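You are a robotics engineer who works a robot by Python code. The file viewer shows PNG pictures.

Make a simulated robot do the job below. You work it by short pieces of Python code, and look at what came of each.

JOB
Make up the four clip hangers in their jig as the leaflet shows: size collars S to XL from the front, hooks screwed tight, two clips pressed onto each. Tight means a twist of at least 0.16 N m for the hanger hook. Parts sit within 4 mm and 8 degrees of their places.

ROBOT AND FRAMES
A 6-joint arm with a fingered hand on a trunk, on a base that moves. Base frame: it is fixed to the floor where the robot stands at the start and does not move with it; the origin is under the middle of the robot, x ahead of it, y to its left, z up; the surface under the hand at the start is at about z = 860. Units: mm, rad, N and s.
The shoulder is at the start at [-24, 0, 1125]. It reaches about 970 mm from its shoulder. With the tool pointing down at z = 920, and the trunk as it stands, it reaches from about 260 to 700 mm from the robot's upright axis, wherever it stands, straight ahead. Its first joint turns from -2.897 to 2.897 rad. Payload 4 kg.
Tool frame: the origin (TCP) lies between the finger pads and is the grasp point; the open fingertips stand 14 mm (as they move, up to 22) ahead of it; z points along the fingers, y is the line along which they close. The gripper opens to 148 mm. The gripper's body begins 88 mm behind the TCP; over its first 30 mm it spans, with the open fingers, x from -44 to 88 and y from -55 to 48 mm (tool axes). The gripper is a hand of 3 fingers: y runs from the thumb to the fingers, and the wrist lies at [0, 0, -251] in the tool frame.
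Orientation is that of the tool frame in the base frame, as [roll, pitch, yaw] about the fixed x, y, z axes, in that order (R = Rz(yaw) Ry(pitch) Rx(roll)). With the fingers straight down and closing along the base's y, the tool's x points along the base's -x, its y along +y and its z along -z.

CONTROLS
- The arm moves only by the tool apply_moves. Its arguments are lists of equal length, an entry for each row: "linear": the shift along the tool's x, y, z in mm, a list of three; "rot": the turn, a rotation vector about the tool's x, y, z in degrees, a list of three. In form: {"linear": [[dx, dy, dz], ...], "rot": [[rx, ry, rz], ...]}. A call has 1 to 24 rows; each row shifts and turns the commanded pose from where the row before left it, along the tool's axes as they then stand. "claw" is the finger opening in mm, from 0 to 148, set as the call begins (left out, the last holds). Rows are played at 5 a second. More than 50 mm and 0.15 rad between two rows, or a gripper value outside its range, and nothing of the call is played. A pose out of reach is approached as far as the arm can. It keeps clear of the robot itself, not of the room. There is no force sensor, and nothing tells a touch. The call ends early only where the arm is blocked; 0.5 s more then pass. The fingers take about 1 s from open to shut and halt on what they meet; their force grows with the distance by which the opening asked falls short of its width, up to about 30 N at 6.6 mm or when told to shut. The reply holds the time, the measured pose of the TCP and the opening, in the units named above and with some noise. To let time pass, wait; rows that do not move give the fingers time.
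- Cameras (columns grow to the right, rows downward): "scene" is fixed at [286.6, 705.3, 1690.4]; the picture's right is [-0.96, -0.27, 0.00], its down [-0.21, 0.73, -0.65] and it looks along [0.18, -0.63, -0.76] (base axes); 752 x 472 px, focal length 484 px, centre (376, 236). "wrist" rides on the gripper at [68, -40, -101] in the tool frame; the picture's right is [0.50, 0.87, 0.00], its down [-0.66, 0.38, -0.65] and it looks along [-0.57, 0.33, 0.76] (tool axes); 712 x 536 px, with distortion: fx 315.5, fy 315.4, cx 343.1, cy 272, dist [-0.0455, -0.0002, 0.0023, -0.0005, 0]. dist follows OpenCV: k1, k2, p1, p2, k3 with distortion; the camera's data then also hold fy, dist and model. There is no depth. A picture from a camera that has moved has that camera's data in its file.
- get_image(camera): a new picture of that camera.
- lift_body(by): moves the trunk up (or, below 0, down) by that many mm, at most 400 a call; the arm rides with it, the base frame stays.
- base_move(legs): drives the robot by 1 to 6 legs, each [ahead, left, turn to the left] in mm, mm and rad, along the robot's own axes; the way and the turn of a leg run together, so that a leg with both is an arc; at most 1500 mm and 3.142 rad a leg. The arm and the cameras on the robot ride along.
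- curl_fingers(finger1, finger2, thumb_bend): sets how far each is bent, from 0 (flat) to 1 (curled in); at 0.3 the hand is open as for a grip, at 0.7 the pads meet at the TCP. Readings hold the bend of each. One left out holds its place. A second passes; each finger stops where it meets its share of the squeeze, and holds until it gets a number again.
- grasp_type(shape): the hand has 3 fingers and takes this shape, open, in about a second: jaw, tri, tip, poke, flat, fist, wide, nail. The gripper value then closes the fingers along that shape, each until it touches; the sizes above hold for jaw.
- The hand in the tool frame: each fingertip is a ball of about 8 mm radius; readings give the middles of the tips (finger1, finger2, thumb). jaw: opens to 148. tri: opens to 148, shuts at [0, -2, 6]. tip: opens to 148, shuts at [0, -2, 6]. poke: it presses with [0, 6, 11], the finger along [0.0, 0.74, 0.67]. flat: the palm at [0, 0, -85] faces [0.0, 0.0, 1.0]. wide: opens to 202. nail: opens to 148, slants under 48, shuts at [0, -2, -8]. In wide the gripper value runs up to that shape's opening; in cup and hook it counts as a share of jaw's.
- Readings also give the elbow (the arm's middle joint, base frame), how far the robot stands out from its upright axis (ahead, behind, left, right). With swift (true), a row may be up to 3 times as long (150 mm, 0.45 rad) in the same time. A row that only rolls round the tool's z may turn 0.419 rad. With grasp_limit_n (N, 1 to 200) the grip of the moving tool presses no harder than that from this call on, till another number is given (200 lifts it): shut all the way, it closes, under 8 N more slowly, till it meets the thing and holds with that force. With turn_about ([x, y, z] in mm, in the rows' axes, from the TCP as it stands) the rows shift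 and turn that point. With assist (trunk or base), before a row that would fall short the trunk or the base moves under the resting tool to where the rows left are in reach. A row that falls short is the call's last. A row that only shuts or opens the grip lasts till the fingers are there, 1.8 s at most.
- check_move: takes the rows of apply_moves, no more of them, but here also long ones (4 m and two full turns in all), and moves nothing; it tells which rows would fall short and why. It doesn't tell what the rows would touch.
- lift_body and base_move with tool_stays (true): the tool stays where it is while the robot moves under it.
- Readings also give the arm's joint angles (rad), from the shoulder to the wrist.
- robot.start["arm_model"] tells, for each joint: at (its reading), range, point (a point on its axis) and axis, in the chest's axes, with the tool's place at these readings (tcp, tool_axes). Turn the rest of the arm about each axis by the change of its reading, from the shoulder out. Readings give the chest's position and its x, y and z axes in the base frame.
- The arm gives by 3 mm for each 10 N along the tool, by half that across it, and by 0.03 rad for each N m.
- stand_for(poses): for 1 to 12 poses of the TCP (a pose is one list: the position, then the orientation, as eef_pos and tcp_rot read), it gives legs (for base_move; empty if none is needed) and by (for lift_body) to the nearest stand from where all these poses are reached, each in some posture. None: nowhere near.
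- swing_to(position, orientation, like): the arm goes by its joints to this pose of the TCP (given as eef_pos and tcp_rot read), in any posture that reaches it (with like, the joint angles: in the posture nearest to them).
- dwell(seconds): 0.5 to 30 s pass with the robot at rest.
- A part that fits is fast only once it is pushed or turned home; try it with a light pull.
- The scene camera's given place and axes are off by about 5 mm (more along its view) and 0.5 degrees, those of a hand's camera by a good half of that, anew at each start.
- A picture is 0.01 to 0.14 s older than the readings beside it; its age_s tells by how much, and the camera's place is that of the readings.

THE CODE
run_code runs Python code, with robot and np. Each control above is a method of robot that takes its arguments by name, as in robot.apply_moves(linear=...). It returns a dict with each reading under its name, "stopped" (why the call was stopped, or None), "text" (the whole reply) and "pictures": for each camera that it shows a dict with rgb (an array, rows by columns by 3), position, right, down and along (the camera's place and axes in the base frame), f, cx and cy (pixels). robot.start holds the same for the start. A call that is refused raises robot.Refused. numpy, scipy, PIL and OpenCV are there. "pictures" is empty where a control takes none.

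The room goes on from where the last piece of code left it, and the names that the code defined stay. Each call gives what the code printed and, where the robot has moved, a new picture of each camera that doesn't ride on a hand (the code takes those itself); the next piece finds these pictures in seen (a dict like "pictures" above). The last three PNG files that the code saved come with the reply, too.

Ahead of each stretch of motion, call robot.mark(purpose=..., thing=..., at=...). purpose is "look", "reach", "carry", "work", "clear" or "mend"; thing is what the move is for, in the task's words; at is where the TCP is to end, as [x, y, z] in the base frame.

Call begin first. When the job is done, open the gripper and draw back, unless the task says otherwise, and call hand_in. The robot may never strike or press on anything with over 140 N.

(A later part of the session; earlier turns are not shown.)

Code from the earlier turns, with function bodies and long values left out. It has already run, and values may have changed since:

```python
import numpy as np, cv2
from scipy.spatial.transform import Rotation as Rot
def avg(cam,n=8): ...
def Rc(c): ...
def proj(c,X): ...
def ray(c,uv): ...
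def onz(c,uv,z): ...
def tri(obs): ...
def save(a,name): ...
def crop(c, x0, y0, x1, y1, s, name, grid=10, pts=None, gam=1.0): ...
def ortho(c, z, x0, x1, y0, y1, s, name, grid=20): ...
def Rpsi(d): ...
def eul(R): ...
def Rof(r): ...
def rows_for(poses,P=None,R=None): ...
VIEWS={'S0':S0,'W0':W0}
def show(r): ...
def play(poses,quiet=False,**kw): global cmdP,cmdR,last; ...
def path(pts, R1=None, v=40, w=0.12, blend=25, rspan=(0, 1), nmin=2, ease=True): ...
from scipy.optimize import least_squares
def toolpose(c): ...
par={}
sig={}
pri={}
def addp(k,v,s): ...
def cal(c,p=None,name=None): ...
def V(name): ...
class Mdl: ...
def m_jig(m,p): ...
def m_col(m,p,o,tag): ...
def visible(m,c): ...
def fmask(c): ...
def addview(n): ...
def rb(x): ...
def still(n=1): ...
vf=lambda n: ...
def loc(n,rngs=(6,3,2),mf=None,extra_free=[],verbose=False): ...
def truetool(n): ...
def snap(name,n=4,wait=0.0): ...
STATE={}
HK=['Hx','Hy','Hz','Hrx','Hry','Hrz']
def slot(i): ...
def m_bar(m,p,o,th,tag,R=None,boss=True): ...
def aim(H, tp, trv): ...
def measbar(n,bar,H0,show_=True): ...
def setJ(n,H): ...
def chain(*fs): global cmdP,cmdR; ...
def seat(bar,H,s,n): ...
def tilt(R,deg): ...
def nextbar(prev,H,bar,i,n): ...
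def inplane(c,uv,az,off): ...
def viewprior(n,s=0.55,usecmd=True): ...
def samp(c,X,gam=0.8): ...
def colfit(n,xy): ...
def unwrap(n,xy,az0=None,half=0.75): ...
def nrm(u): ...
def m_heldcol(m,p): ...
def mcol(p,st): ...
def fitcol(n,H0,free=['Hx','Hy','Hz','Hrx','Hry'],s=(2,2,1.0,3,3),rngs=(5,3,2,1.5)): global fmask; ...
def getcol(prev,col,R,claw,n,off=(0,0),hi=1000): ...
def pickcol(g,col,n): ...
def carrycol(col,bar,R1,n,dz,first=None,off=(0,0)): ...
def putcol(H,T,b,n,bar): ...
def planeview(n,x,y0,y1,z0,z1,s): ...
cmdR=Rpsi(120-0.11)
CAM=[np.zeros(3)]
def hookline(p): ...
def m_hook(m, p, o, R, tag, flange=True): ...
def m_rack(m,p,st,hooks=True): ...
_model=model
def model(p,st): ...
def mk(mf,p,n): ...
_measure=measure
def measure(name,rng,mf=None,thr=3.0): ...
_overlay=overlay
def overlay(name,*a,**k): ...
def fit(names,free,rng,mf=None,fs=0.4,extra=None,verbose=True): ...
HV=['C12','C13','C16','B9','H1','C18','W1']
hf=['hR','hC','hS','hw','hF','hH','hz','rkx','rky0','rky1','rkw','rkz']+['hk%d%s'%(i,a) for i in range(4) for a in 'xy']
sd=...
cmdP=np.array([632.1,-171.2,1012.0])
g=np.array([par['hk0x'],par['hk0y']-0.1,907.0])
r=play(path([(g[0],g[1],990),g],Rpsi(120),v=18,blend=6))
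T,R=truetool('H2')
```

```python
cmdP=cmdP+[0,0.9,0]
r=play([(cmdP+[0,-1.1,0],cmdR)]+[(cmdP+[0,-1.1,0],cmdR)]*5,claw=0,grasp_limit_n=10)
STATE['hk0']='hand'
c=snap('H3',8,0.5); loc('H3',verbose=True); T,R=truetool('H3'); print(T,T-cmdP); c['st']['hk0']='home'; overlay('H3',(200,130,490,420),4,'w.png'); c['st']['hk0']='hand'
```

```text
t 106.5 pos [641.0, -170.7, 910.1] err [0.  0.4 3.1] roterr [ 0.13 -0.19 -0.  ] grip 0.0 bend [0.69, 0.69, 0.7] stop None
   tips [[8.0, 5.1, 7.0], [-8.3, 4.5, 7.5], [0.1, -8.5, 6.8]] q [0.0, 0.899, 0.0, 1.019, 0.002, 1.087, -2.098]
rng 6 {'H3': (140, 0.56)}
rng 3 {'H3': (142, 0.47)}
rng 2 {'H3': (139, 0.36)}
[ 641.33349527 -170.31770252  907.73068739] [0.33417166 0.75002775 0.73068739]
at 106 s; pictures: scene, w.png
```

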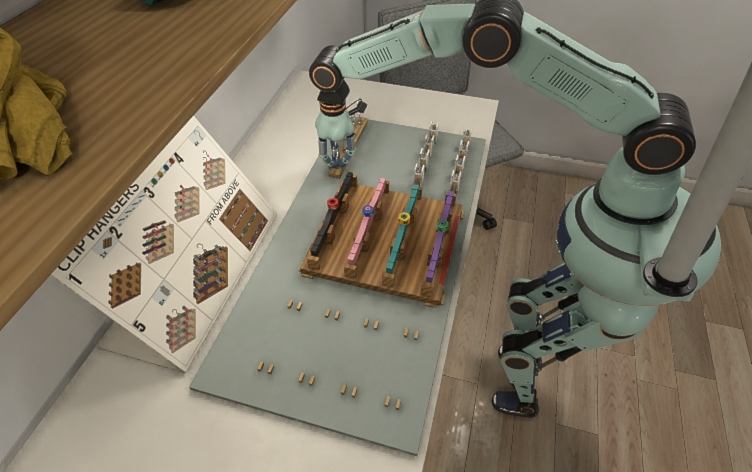

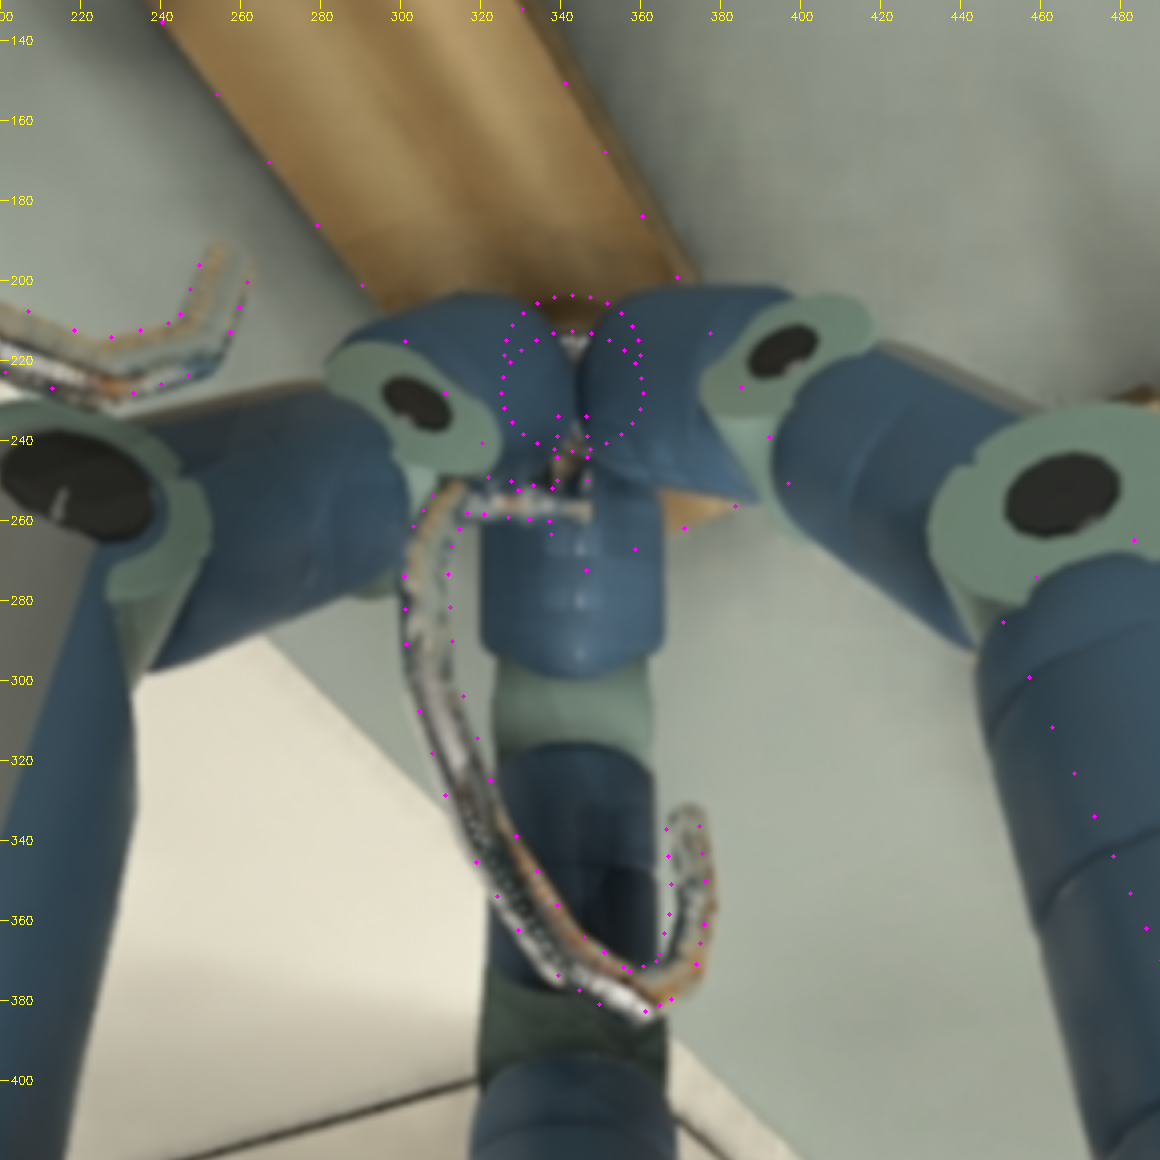

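```python
def mhook(p,st):
    m=Mdl(); m_hook(m,p,(p['Hx'],p['Hy'],p['Hz']),Rot.from_rotvec(np.radians([p['Hrx'],p['Hry'],0])).as_matrix()@Rot.from_euler('z',p['Hrz'],degrees=True).as_matrix(),'held',flange=st.get('_fl',False)); return m.done()
def fithook(n,H0,s=(1.0,1.0,1.5,3,3,5),rngs=(8,5,3,2),flange=False,free=HK,quiet=False):
    global fmask
    for k,v,s_ in zip(HK,H0,s): addp(k,v,s_)
    fm=fmask; VIEWS[n]['st']['_fl']=flange
    def nm(c):
        M=np.zeros(c['rgb'].shape[:2],np.uint8); M[452:]=1
        if not flange: M[:236,315:370]=1
        return M
    fmask=nm
    try:
        for rng in rngs: sd=fit([n],free,rng,mf=mhook,verbose=False,fs=1.5 if rng>3 else 0.7)
        o=measure(n,1.5,mhook)
    finally: fmask=fm
    H=np.array([par[k] for k in HK]); T,R=truetool(n)
    if not quiet: print(n,'hook',H.round(2).tolist(),'in tool',(R.T@(H[:3]-T)).round(2),'sd',np.round([sd[k] for k in free],2),'n',len(o))
    return H
fithook('H2',[641,-170.8,890.8,0,0,0],flange=True); fithook('H3',[641,-170.8,890.8,0,0,0])
b=np.array([par['purpleJx'],par['purpleJy']])
robot.mark(purpose='carry',thing='hanger hook',at=[b[0],b[1],988])
r=play(chain(lambda:path([cmdP+[0,0,22]],v=10,nmin=3)[:-1],lambda:path([(638,-170,1015),(b[0],b[1],1025),(b[0],b[1],1003)],v=40,blend=[35,16])),grasp_limit_n=18)
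c=snap('H4',10,0.6); loc('H4',extra_free=['purpleJx','purpleJy','purpleJth'],verbose=True); T,R=truetool('H4'); b=np.array([par['purpleJx'],par['purpleJy']]); print(T,T-cmdP,b)
H=fithook('H4',[T[0],T[1],T[2]-17,0,0,0])
save(np.hstack([overlay('H4',(270,160,420,400),4.5,None,mf=mhook),overlay('H4',(150,0,550,480),2.25,None)]),'w.png')
S=avg('scene',12); u=proj(cal(S),[b[0],b[1],985]); crop(S,round(u[0])-30,round(u[1])-35,round(u[0])+30,round(u[1])+25,14,'s.png');
```

```text
H2 hook [640.75, -171.09, 890.69, 0.45, -0.03, -0.14] in tool [ 1.12 -1.12 16.6 ] sd [0.16 0.24 0.32 0.3  0.17 0.32] n 95
H3 hook [641.41, -171.39, 890.74, -0.77, -0.69, 1.33] in tool [ 0.52 -0.92 17.  ] sd [0.31 0.56 0.36 0.78 0.33 0.34] n 58
t 110.4 pos [340.9, 24.9, 1001.7] err [-0.3  1.  -1.3] roterr [ 0.04 -0.24 -0.  ] grip 0.0 bend [0.69, 0.69, 0.71] stop None
   tips [[8.0, 5.1, 7.0], [-8.3, 4.5, 7.5], [0.1, -6.0, 5.3]] q [-0.513, 0.175, 0.0, 2.077, -0.094, 0.773, -1.52]
rng 6 {'H4': (386, 0.37)}
rng 3 {'H4': (372, 0.34)}
rng 2 {'H4': (364, 0.3)}
[ 341.10322911   23.41648294 1001.45760921] [-0.07702451 -0.5120477  -1.54239079] [341.26675714  23.83896449]
H4 hook [341.14, 23.18, 984.91, -0.21, 0.15, -1.56] in tool [ 0.14 -0.22 16.55] sd [0.45 0.67 0.52 0.9  0.52 0.49] n 33
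at 110 s; pictures: scene, w.png, s.png
```

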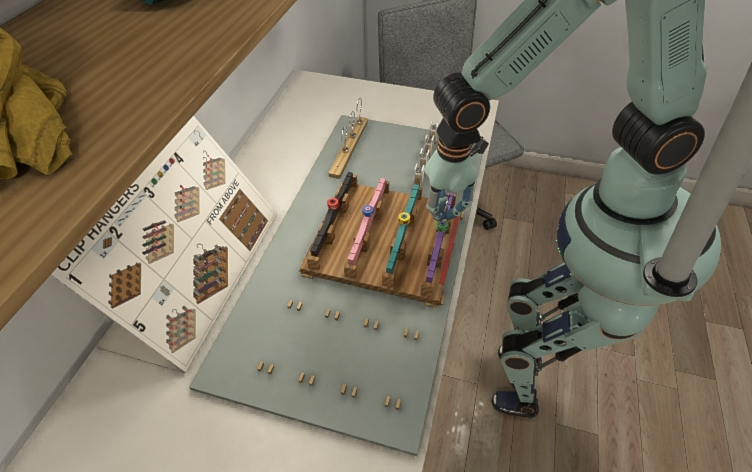

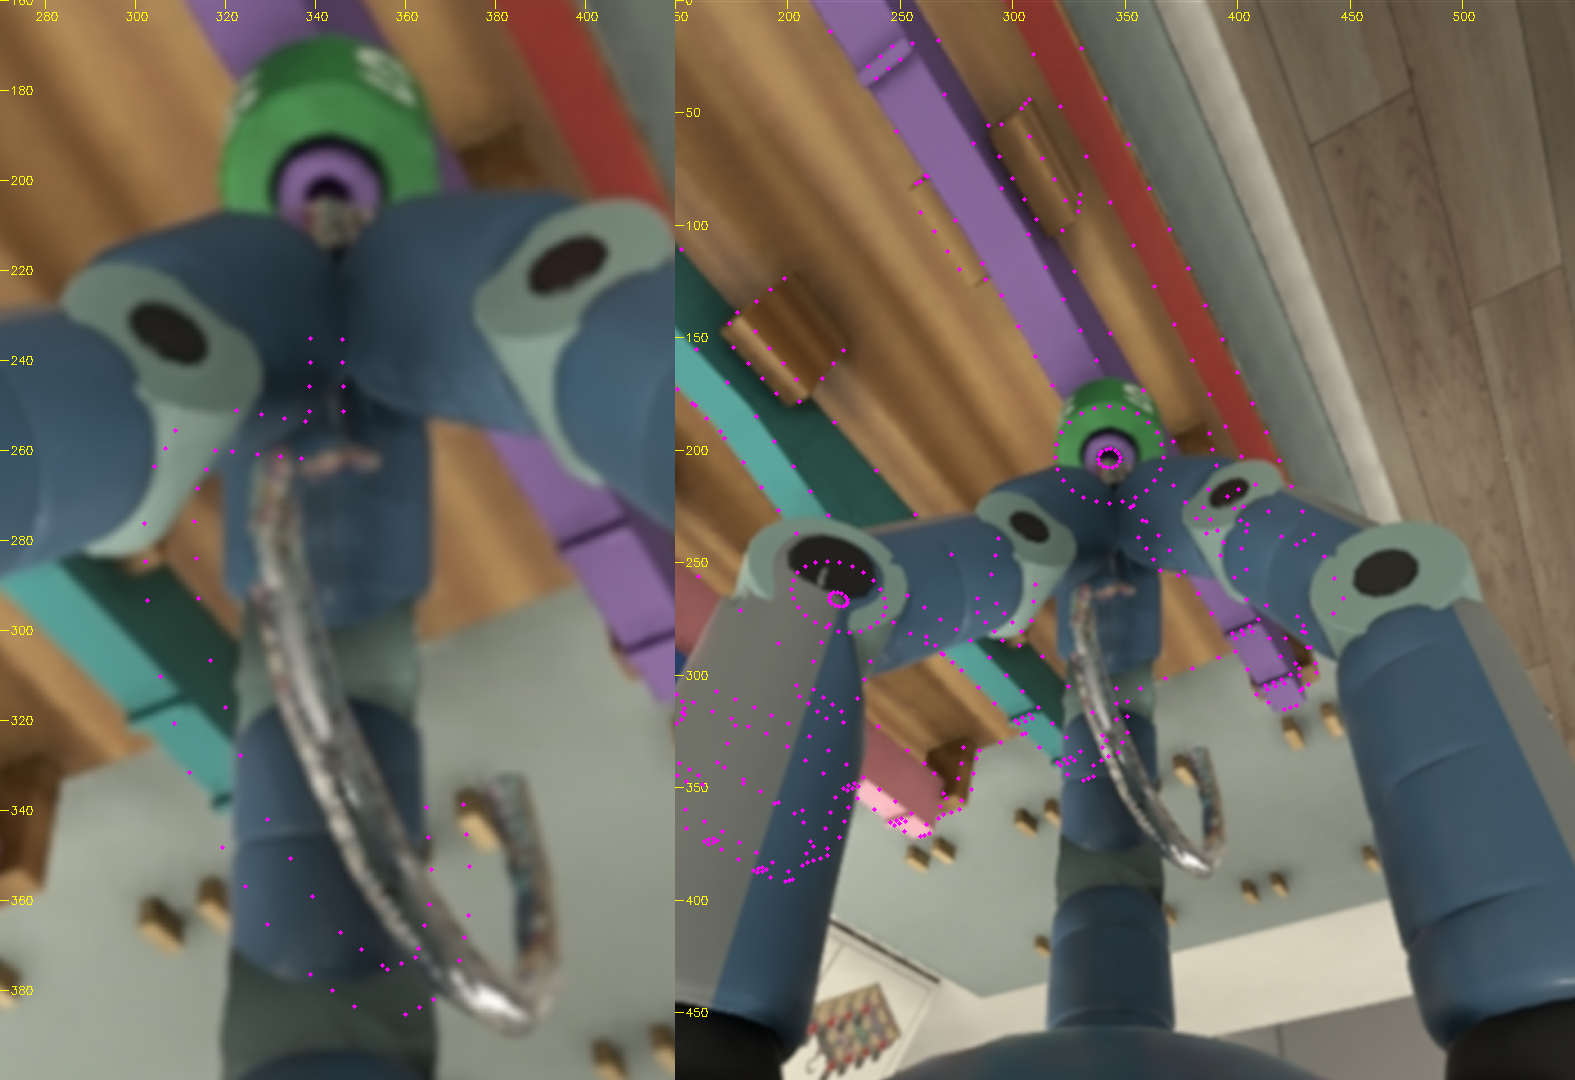

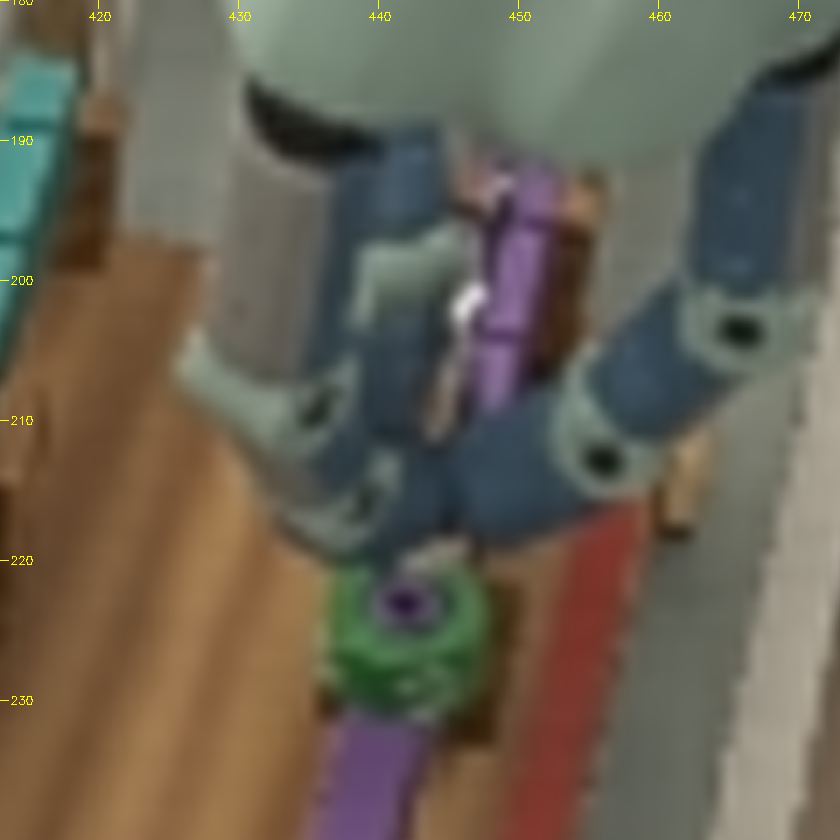

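```python
def findhook(n,yaw,z=16.7,spread=(0,5,10)):
    T,R=truetool(n); best=None
    for t in spread:
        for az in ([0] if t==0 else np.arange(0,360,45)):
            rv=t*np.array([np.cos(np.radians(az)),np.sin(np.radians(az)),0]); o=T+R@[0,0,6.5]-Rot.from_rotvec(np.radians(rv)).as_matrix()@[0,0,z-6.5]
            H=fithook(n,[*o,rv[0],rv[1],yaw],s=(1,1,1.5,5,5,6),rngs=(10,6,3),quiet=True); sc=hookscore(n)
            if best is None or sc>best[0]: best=(sc,H,t,az)
    print('score',round(best[0],1),best[2:]); return best[1]
def hookscore(n):
    global fmask
    fm=fmask; fmask=lambda c:np.zeros(c['rgb'].shape[:2],np.uint8)
    try: o=measure(n,1.2,mhook)
    finally: fmask=fm
    return o[:,5].sum() if len(o) else 0
H=findhook('H4',0)
H=fithook('H4',H,s=(1,1,1.5,5,5,6),rngs=(3,2,2))
def Rh(H): return Rot.from_rotvec(np.radians([H[3],H[4],0])).as_matrix()@Rot.from_euler('z',H[5],degrees=True).as_matrix()
T,R=truetool('H4'); print('stem at tips',R.T@(H[:3]+Rh(H)@[0,0,10]-T))
cc=V('H4'); pts=proj(cc,np.array([H[:3]+Rh(H)@[0,0,-z] for z in (0,8,12,16,20,24)])); print(pts)
save(np.hstack([overlay('H4',(270,160,420,400),4.5,None,mf=mhook),crop(cc,310,165,380,237,15,None,pts=pts,gam=0.7)]),'w.png')
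```

```text
score 36.2 (10, np.int64(225))
H4 hook [341.24, 22.07, 984.2, -8.84, -4.7, -2.03] in tool [ 0.61 -1.23 17.26] sd [0.46 0.89 0.57 1.26 0.39 0.31] n 48
stem at tips [0.52001881 0.50704771 7.40939064]
[[340.95355451 226.74482915]
 [338.38002518 215.83114412]
 [337.1671487  210.69036596]
 [335.99995329 205.74486169]
 [334.87598692 200.98406165]
 [333.79296447 196.39812217]]
at 110 s; pictures: w.png
```

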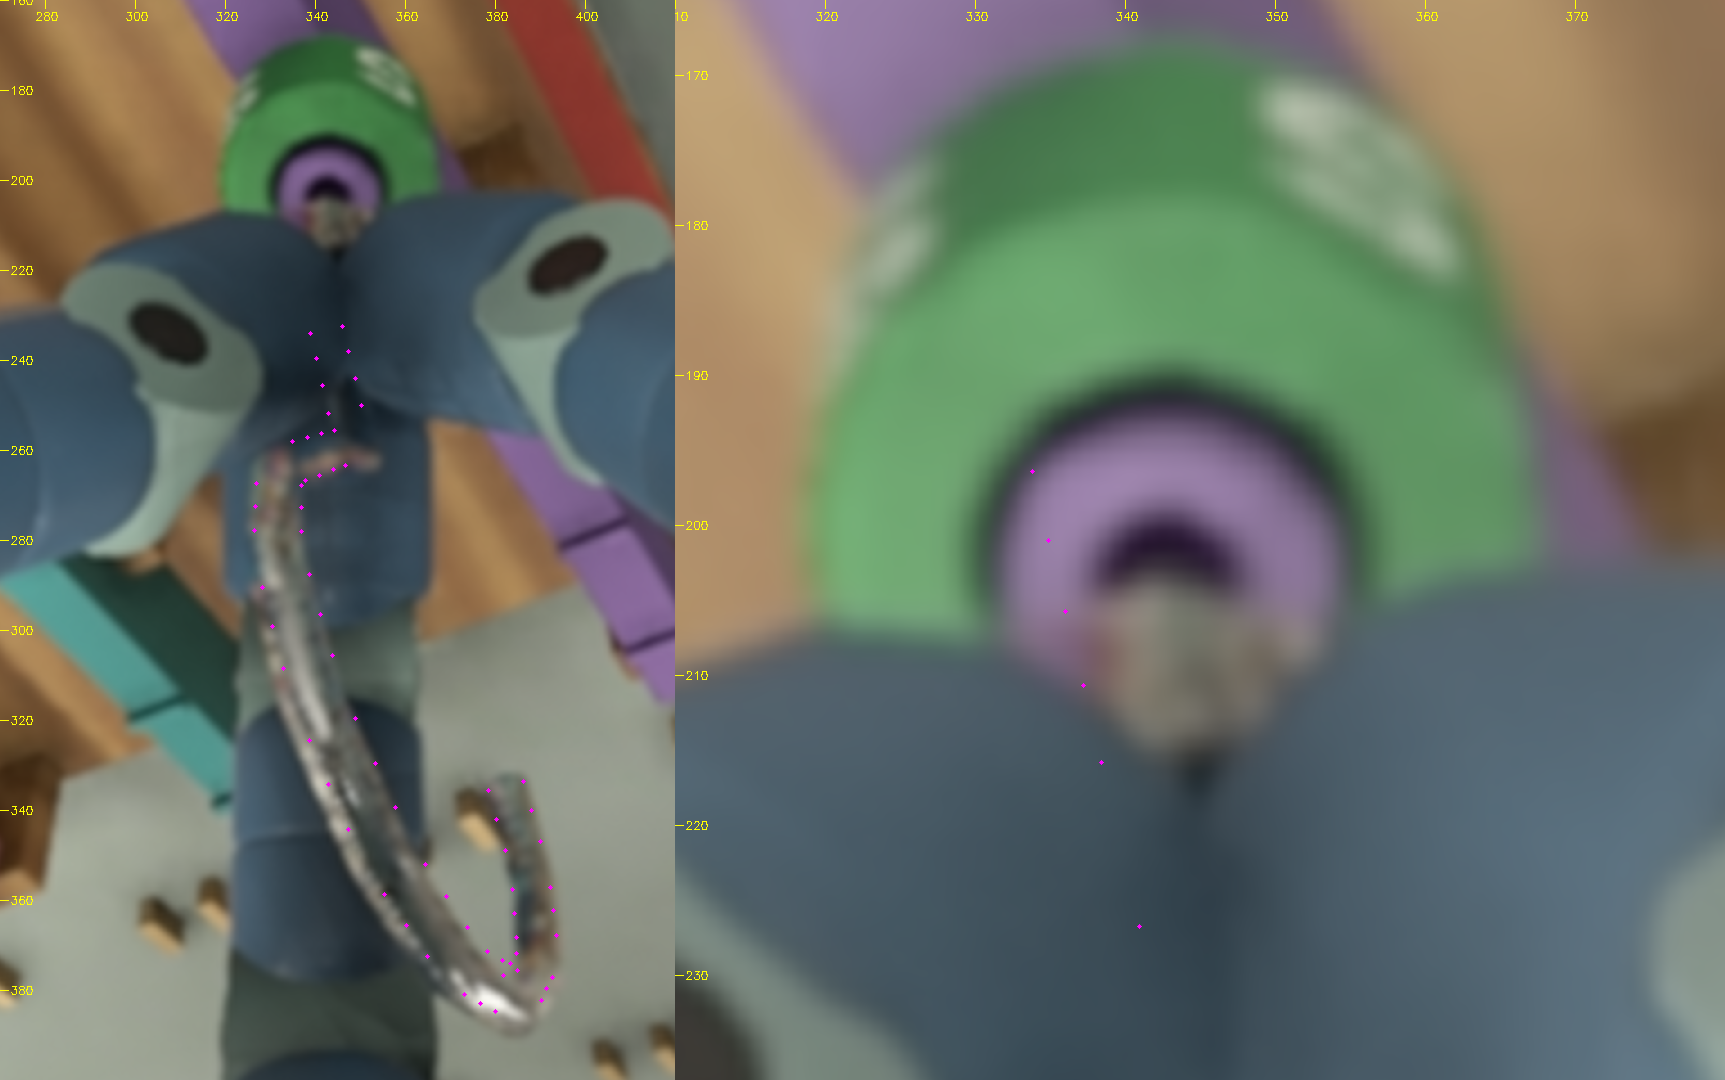

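```python
c=snap('H4b',24); VIEWS['H4']['rgb']=c['rgb']
save(np.hstack([crop(VIEWS['H4'],305,195,405,400,6.5,None,gam=0.6),crop(VIEWS['H3'],290,195,390,400,6.5,None,gam=0.6,pts=proj(V('H3'),hookline(par)+[641,-170.9,890.8]))]),'w.png')
```

```text
at 110 s; pictures: w.png
```

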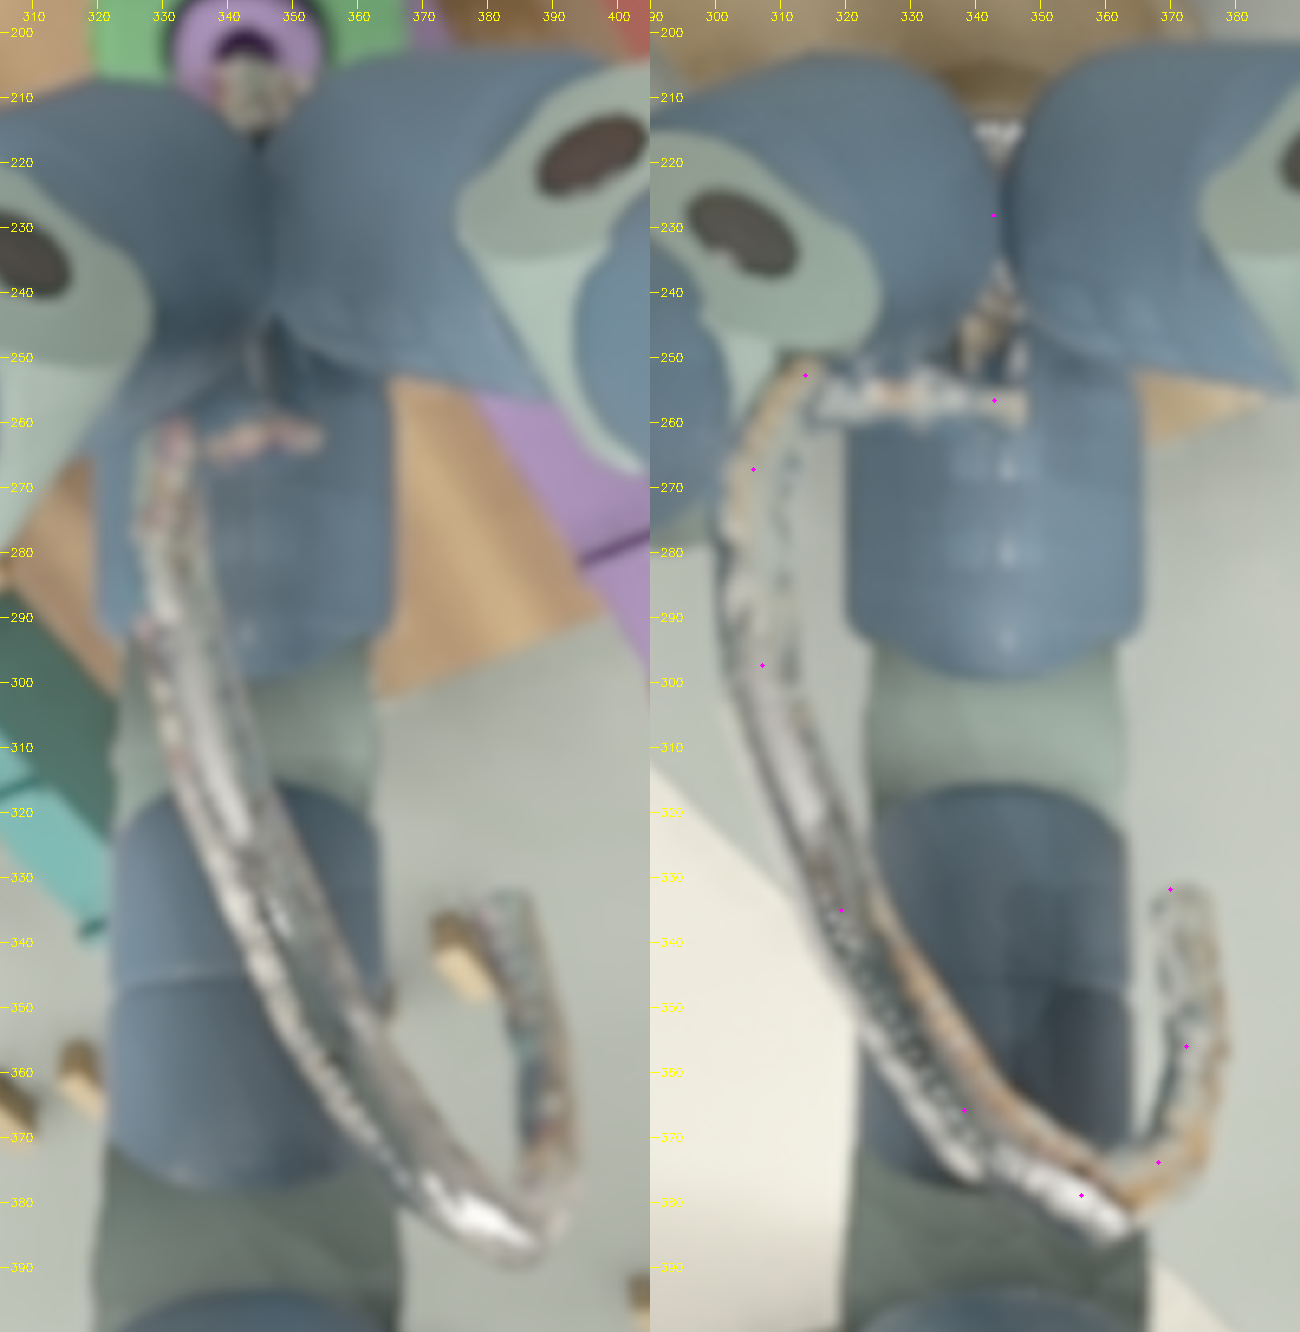

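```python
def fithook2(n,H0,pts,rngs=(3,2,2),s=(2,2,2,6,6,8),cage=None,sp=1.0):
    global fmask
    cc=V(n); T,R=truetool(n); L=hookline(par)
    def ex(p):
        H=np.array([p[k] for k in HK]); X=L@Rh(H).T+H[:3]; e=[(proj(cc,X[j])-uv)/sp for j,uv in pts.items()]
        if cage is not None: e.append((R.T@(H[:3]+Rh(H)@[0,0,10]-T)[:]-cage)/[0.8,0.8,1.5])
        return np.concatenate(e)
    for k,v,s_ in zip(HK,H0,s): addp(k,v,s_)
    sol=least_squares(lambda x:np.r_[ex(dict(zip(HK,x))),(x-H0)/s],H0); par.update(zip(HK,sol.x)); print('points only',sol.x.round(2).tolist())
    fm=fmask
    def nm(c):
        M=np.zeros(c['rgb'].shape[:2],np.uint8); M[452:]=1; M[:246,315:370]=1; return M
    fmask=nm
    try:
        for rng in rngs: sd=fit([n],HK,rng,mf=mhook,verbose=False,fs=0.8,extra=ex)
    finally: fmask=fm
    H=np.array([par[k] for k in HK]); print('hook',H.round(2).tolist(),'sd',np.round([sd[k] for k in HK],2),'res',ex(par).round(1),'stem at tips',(R.T@(H[:3]+Rh(H)@[0,0,10]-T)).round(2)); return H
H3_=fithook2('H3',np.array([641,-170.8,890.8,0,0,0]),{1:(343.5,257),2:(314.5,254),10:(372,332),7:(358.5,379.5)},cage=np.array([0,0.5,7]))
H=fithook2('H4',np.array([341.2,23.5,984.5,-6,-4,0]),{1:(350.5,261.5),2:(332.5,263.5),10:(382.5,332.8),7:(383,384.5)},cage=np.array([0,2.2,6.5]))
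cc=V('H4'); pts=proj(cc,np.array([H[:3]+Rh(H)@[0,0,-z] for z in (0,8,12,16,20,24)])); print(pts)
VIEWS['H4']['st']['_fl']=True
save(np.hstack([overlay('H4',(270,160,420,400),4.5,None,mf=mhook),crop(cc,310,165,380,237,15,None,pts=pts,gam=0.7)]),'w.png')
```

```text
points only [641.02, -170.39, 890.75, -0.11, -0.25, 0.88]
hook [640.99, -170.36, 890.58, -0.1, -0.14, 1.17] sd [0.31 0.45 0.33 0.58 0.35 0.33] res [ 0.2  0.2 -0.3  0.  -0.  -0.4 -0.2 -0.7  0.4 -0.4  0.1] stem at tips [0.35 0.19 7.15]
points only [340.59, 24.21, 984.8, -5.86, -4.02, -1.73]
hook [340.8, 24.28, 984.79, -5.67, -4.5, -2.17] sd [0.34 0.53 0.41 0.68 0.35 0.28] res [ 0.2 -0.3  0.4 -0.4 -0.4  0.6  1.  -0.8  0.  -0.1  0.2] stem at tips [0.04 2.15 6.74]
[[344.35541264 230.77825022]
 [342.1950189  220.37866924]
 [341.17929189 215.49212455]
 [340.2032823  210.79841218]
 [339.26476493 206.28663109]
 [338.3616735  201.94666628]]
at 110 s; pictures: w.png
```

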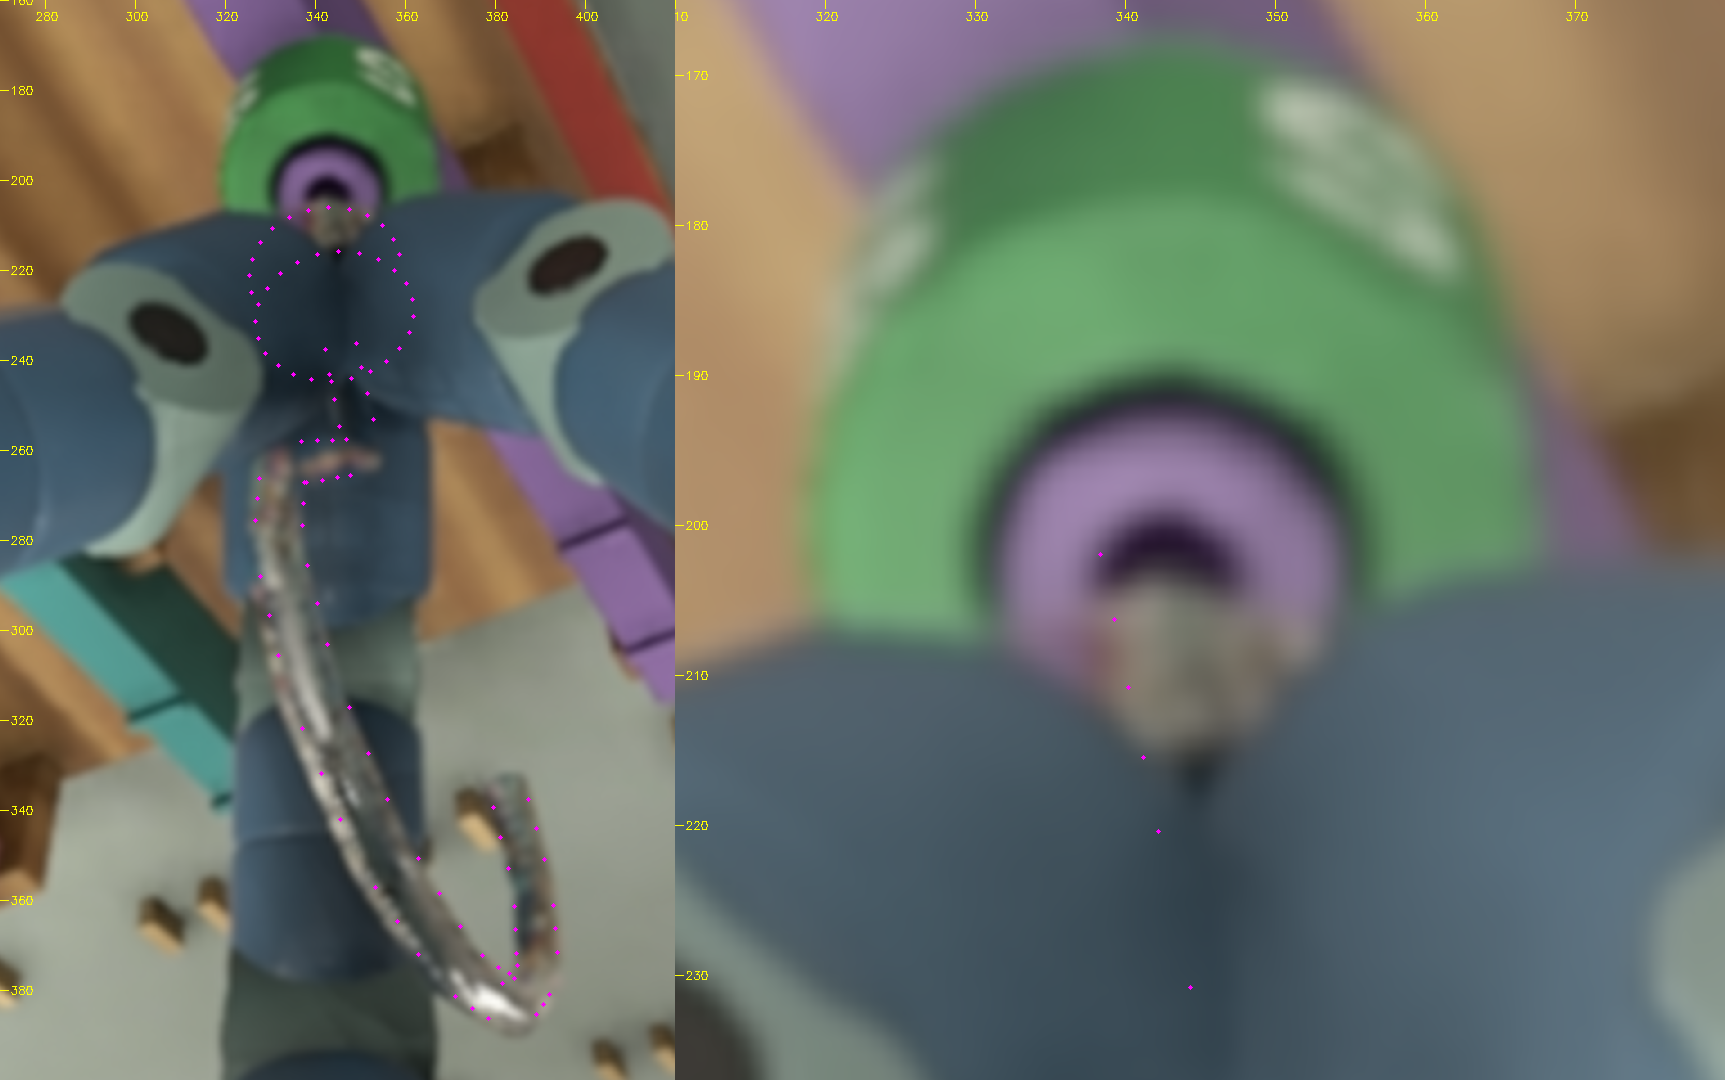

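```python
def aimhook(H,tp,yaw=None):
    D=Rot.from_euler('z',H[5] if yaw is None else yaw,degrees=True).as_matrix()@Rh(H).T
    return np.array(tp)+D@(cmdP-H[:3]), D@cmdR
def intool(n,H): T,R=truetool(n); return R.T@(H[:3]-T),R.T@Rh(H)
def fromtool(n,rel):
    T,R=truetool(n); Rw=R@rel[1]; z=Rw[:,2]; rv=np.cross([0,0,1],z); rv=rv/max(np.linalg.norm(rv),1e-9)*np.arccos(np.clip(z[2],-1,1)); Y=Rot.from_rotvec(rv).as_matrix().T@Rw
    return np.r_[T+R@rel[0],np.degrees(rv[:2]),np.degrees(np.arctan2(Y[1,0],Y[0,0]))]
def trackhook(n,rel,bar,show_=True,wait=0.5,s=(0.8,0.8,1.5,2.5,2.5,6),rngs=(6,4,3,2)):
    c=snap(n,6,wait); loc(n); T,R=truetool(n); H0=fromtool(n,rel)
    H=fithook(n,H0,s=s,rngs=rngs,quiet=True); b=np.array([par[bar+'Jx'],par[bar+'Jy']])
    print(n,'tool-cmd',(T-cmdP).round(2),'rot',np.degrees(Rot.from_matrix(R@cmdR.T).as_rotvec()).round(2),'hook',np.r_[H[:2]-b,H[2:]].round(2).tolist(),'pred',np.r_[H0[:2]-b,H0[2:]].round(1).tolist(),'score',round(hookscore(n)))
    if show_: save(np.hstack([overlay(n,(250,160,440,400),4,None,mf=mhook,gam=0.7),overlay(n,(150,0,550,480),2,None)]),'w.png')
    return H
rel=intool('H4',H)
p,R=aimhook(H,[b[0],b[1],981.5],0); print(p)
r=play(path([p],R,v=3,w=0.035,nmin=3))
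H=trackhook('H5',rel,'purple')
```

```text
[343.15039118  21.76486319 999.49627907]
t 111.8 pos [342.8, 21.5, 998.5] err [-0.4 -0.3 -1. ] roterr [-0.07 -0.14  0.05] grip 0.0 bend [0.69, 0.69, 0.71] stop None
   tips [[8.0, 5.1, 7.0], [-8.3, 4.5, 7.5], [-0.1, -6.3, 5.2]] q [-0.429, 0.197, 0.0, 2.051, 0.089, 0.806, -1.773]
H5 tool-cmd [-0.11 -0.22 -1.5 ] rot [ 0.   -0.14  0.16] hook [0.21, -0.03, 981.98, 0.98, -0.36, 0.55] pred [0.1, 0.1, 981.6, -0.1, 0.0, 0.2] score 37
at 112 s; pictures: scene, w.png
```

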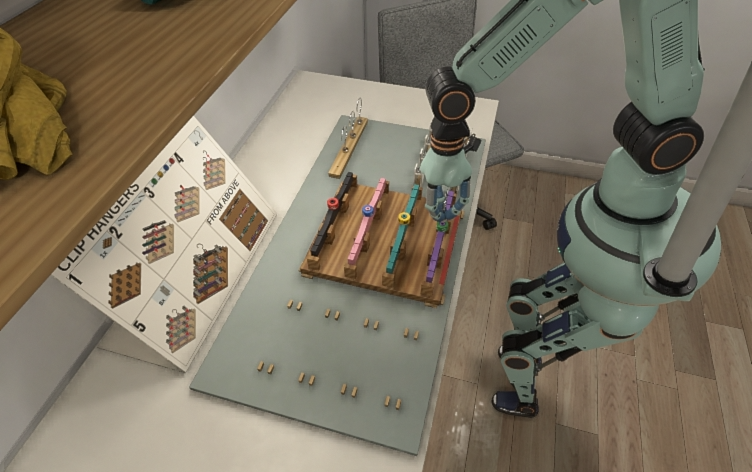

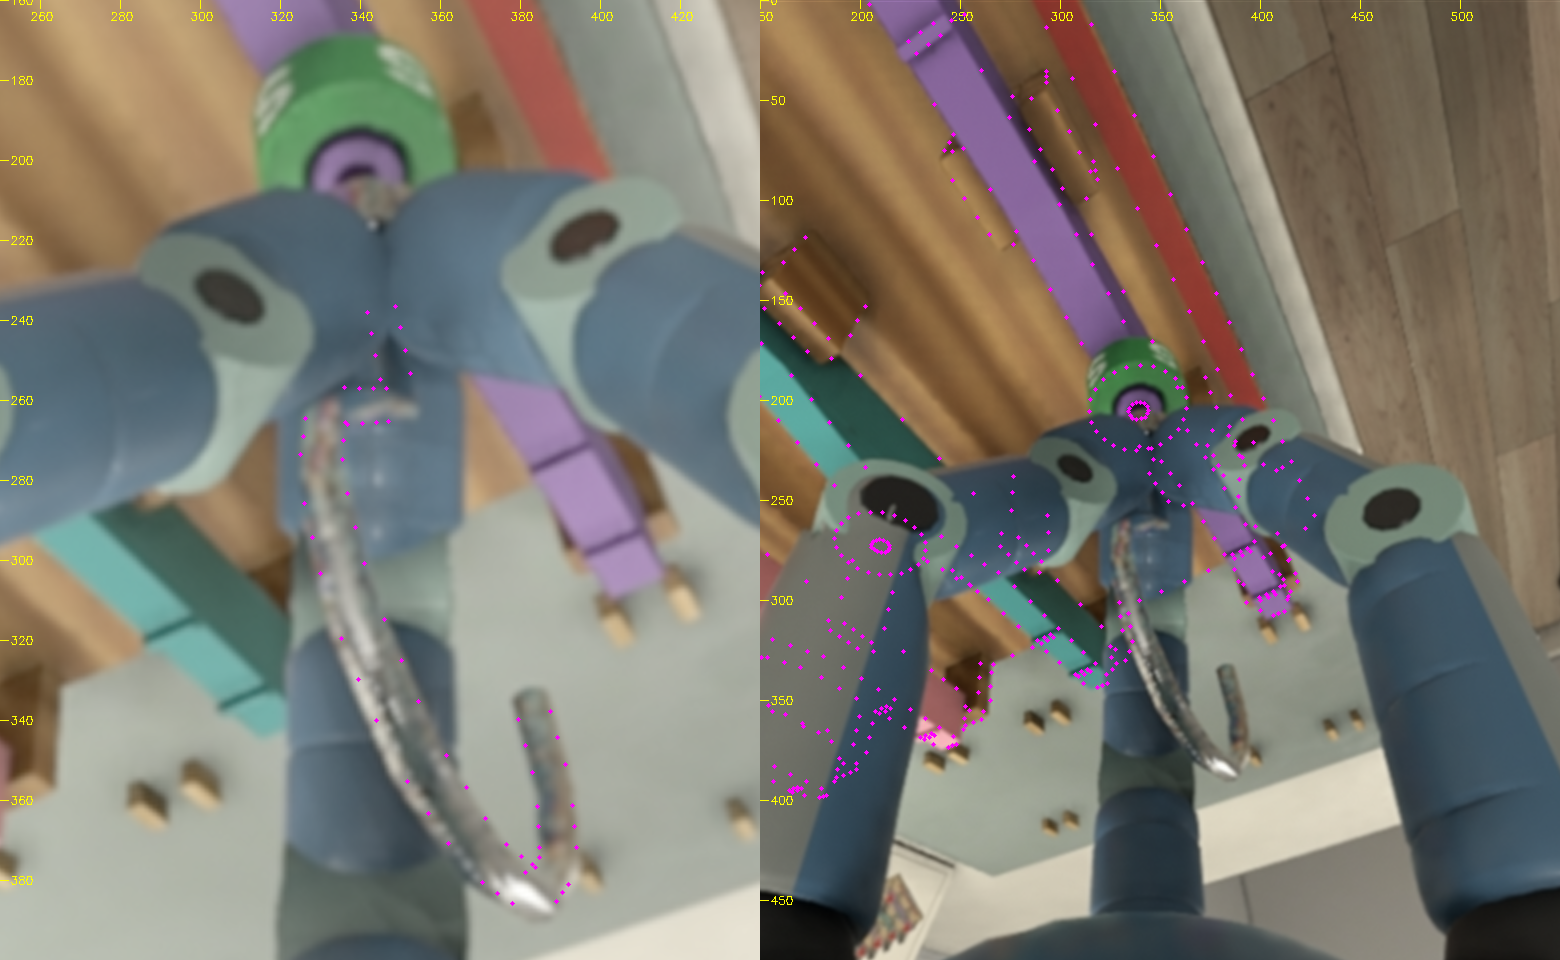

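```python
robot.mark(purpose='carry',thing='hanger hook',at=(cmdP+[0,0,-7.5]).tolist())
r=play(path([cmdP+[-0.1,0,-7.5]],v=2.5))
H=trackhook('H6',rel,'purple')
```

```text
t 113.2 pos [341.9, 22.5, 991.9] err [-1.2  0.7 -0.1] roterr [-0.1  -0.09  0.05] grip 0.0 bend [0.69, 0.69, 0.71] stop None
   tips [[8.0, 5.1, 7.0], [-8.3, 4.5, 7.5], [-0.1, -6.3, 5.2]] q [-0.429, 0.209, 0.0, 2.058, 0.091, 0.789, -1.775]
H6 tool-cmd [-0.47 -0.   -0.71] rot [-0.08 -0.11  0.06] hook [-0.21, 0.04, 975.31, 1.34, -0.43, 0.18] pred [-0.4, 0.3, 974.9, -0.2, 0.1, 0.1] score 37
at 113 s; pictures: scene, w.png
```

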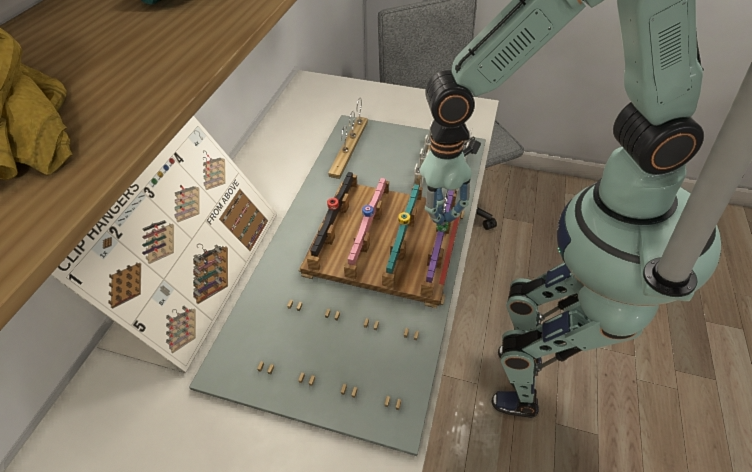

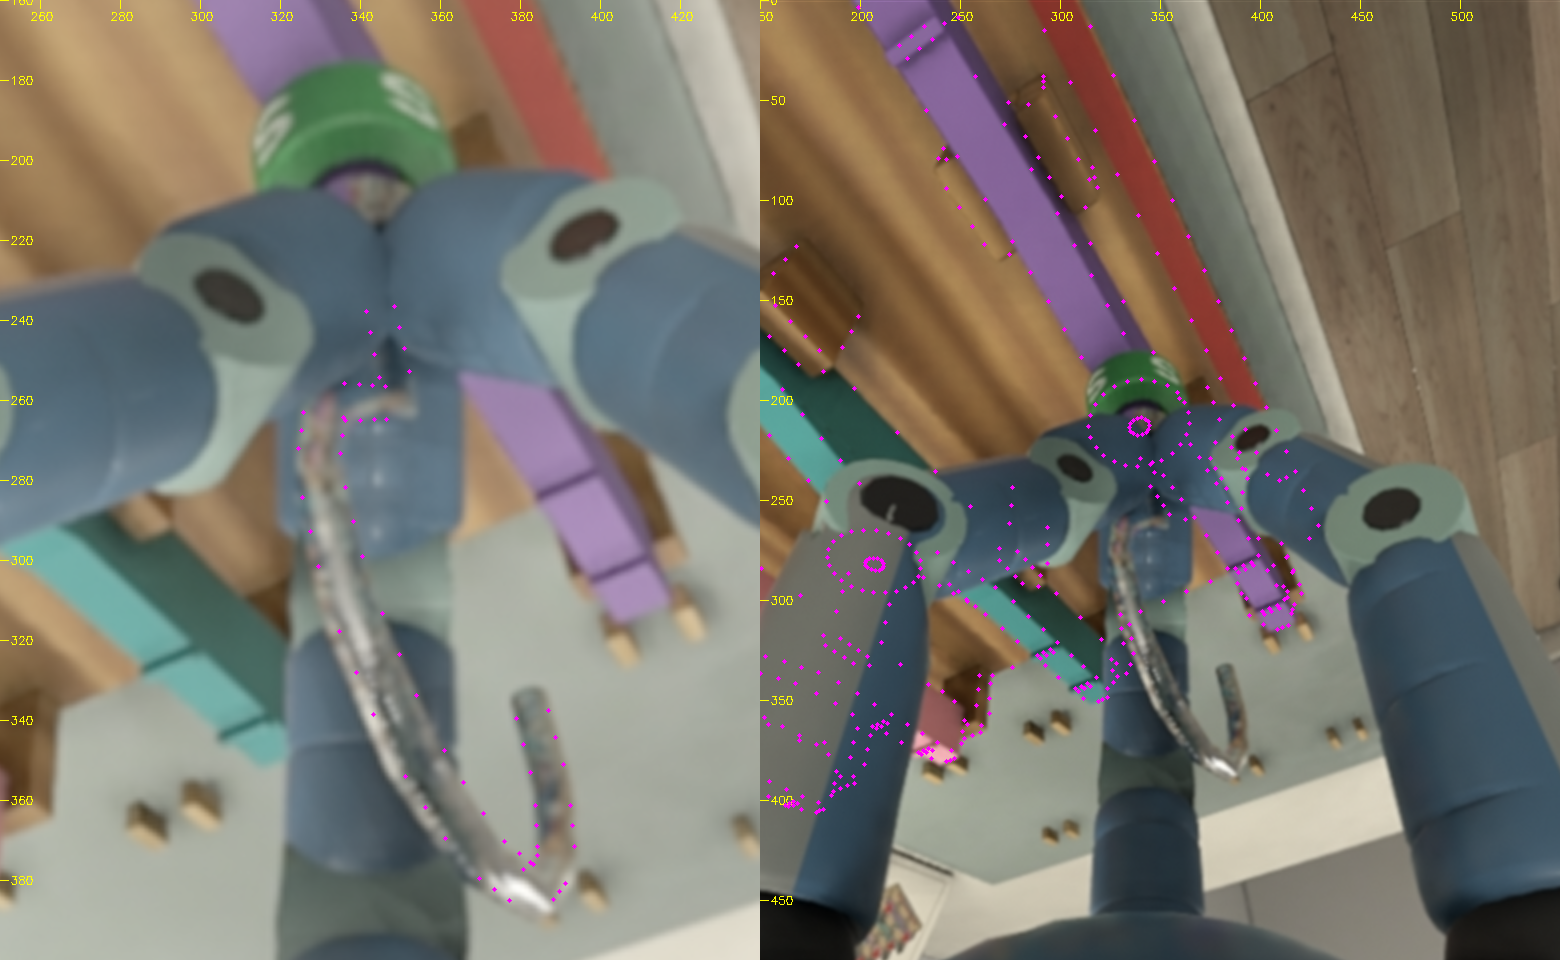

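```python
r=play(path([cmdP+[0.2,-0.1,-5]],v=2))
H=trackhook('H7',rel,'purple')
```

```text
t 114.2 pos [341.3, 22.2, 991.9] err [-2.   0.5  4.9] roterr [ 0.09 -0.18  0.05] grip 0.0 bend [0.69, 0.69, 0.71] stop None
   tips [[8.0, 5.1, 7.0], [-8.3, 4.5, 7.5], [-0.1, -6.3, 5.2]] q [-0.428, 0.213, 0.0, 2.059, 0.094, 0.784, -1.778]
H7 tool-cmd [-0.55 -0.13  3.23] rot [ 0.12 -0.25  0.07] hook [-0.06, -0.07, 973.95, 1.52, -0.38, 0.28] pred [-0.2, 0.1, 973.8, 0.0, -0.1, 0.1] score 36
at 114 s; pictures: scene, w.png
```

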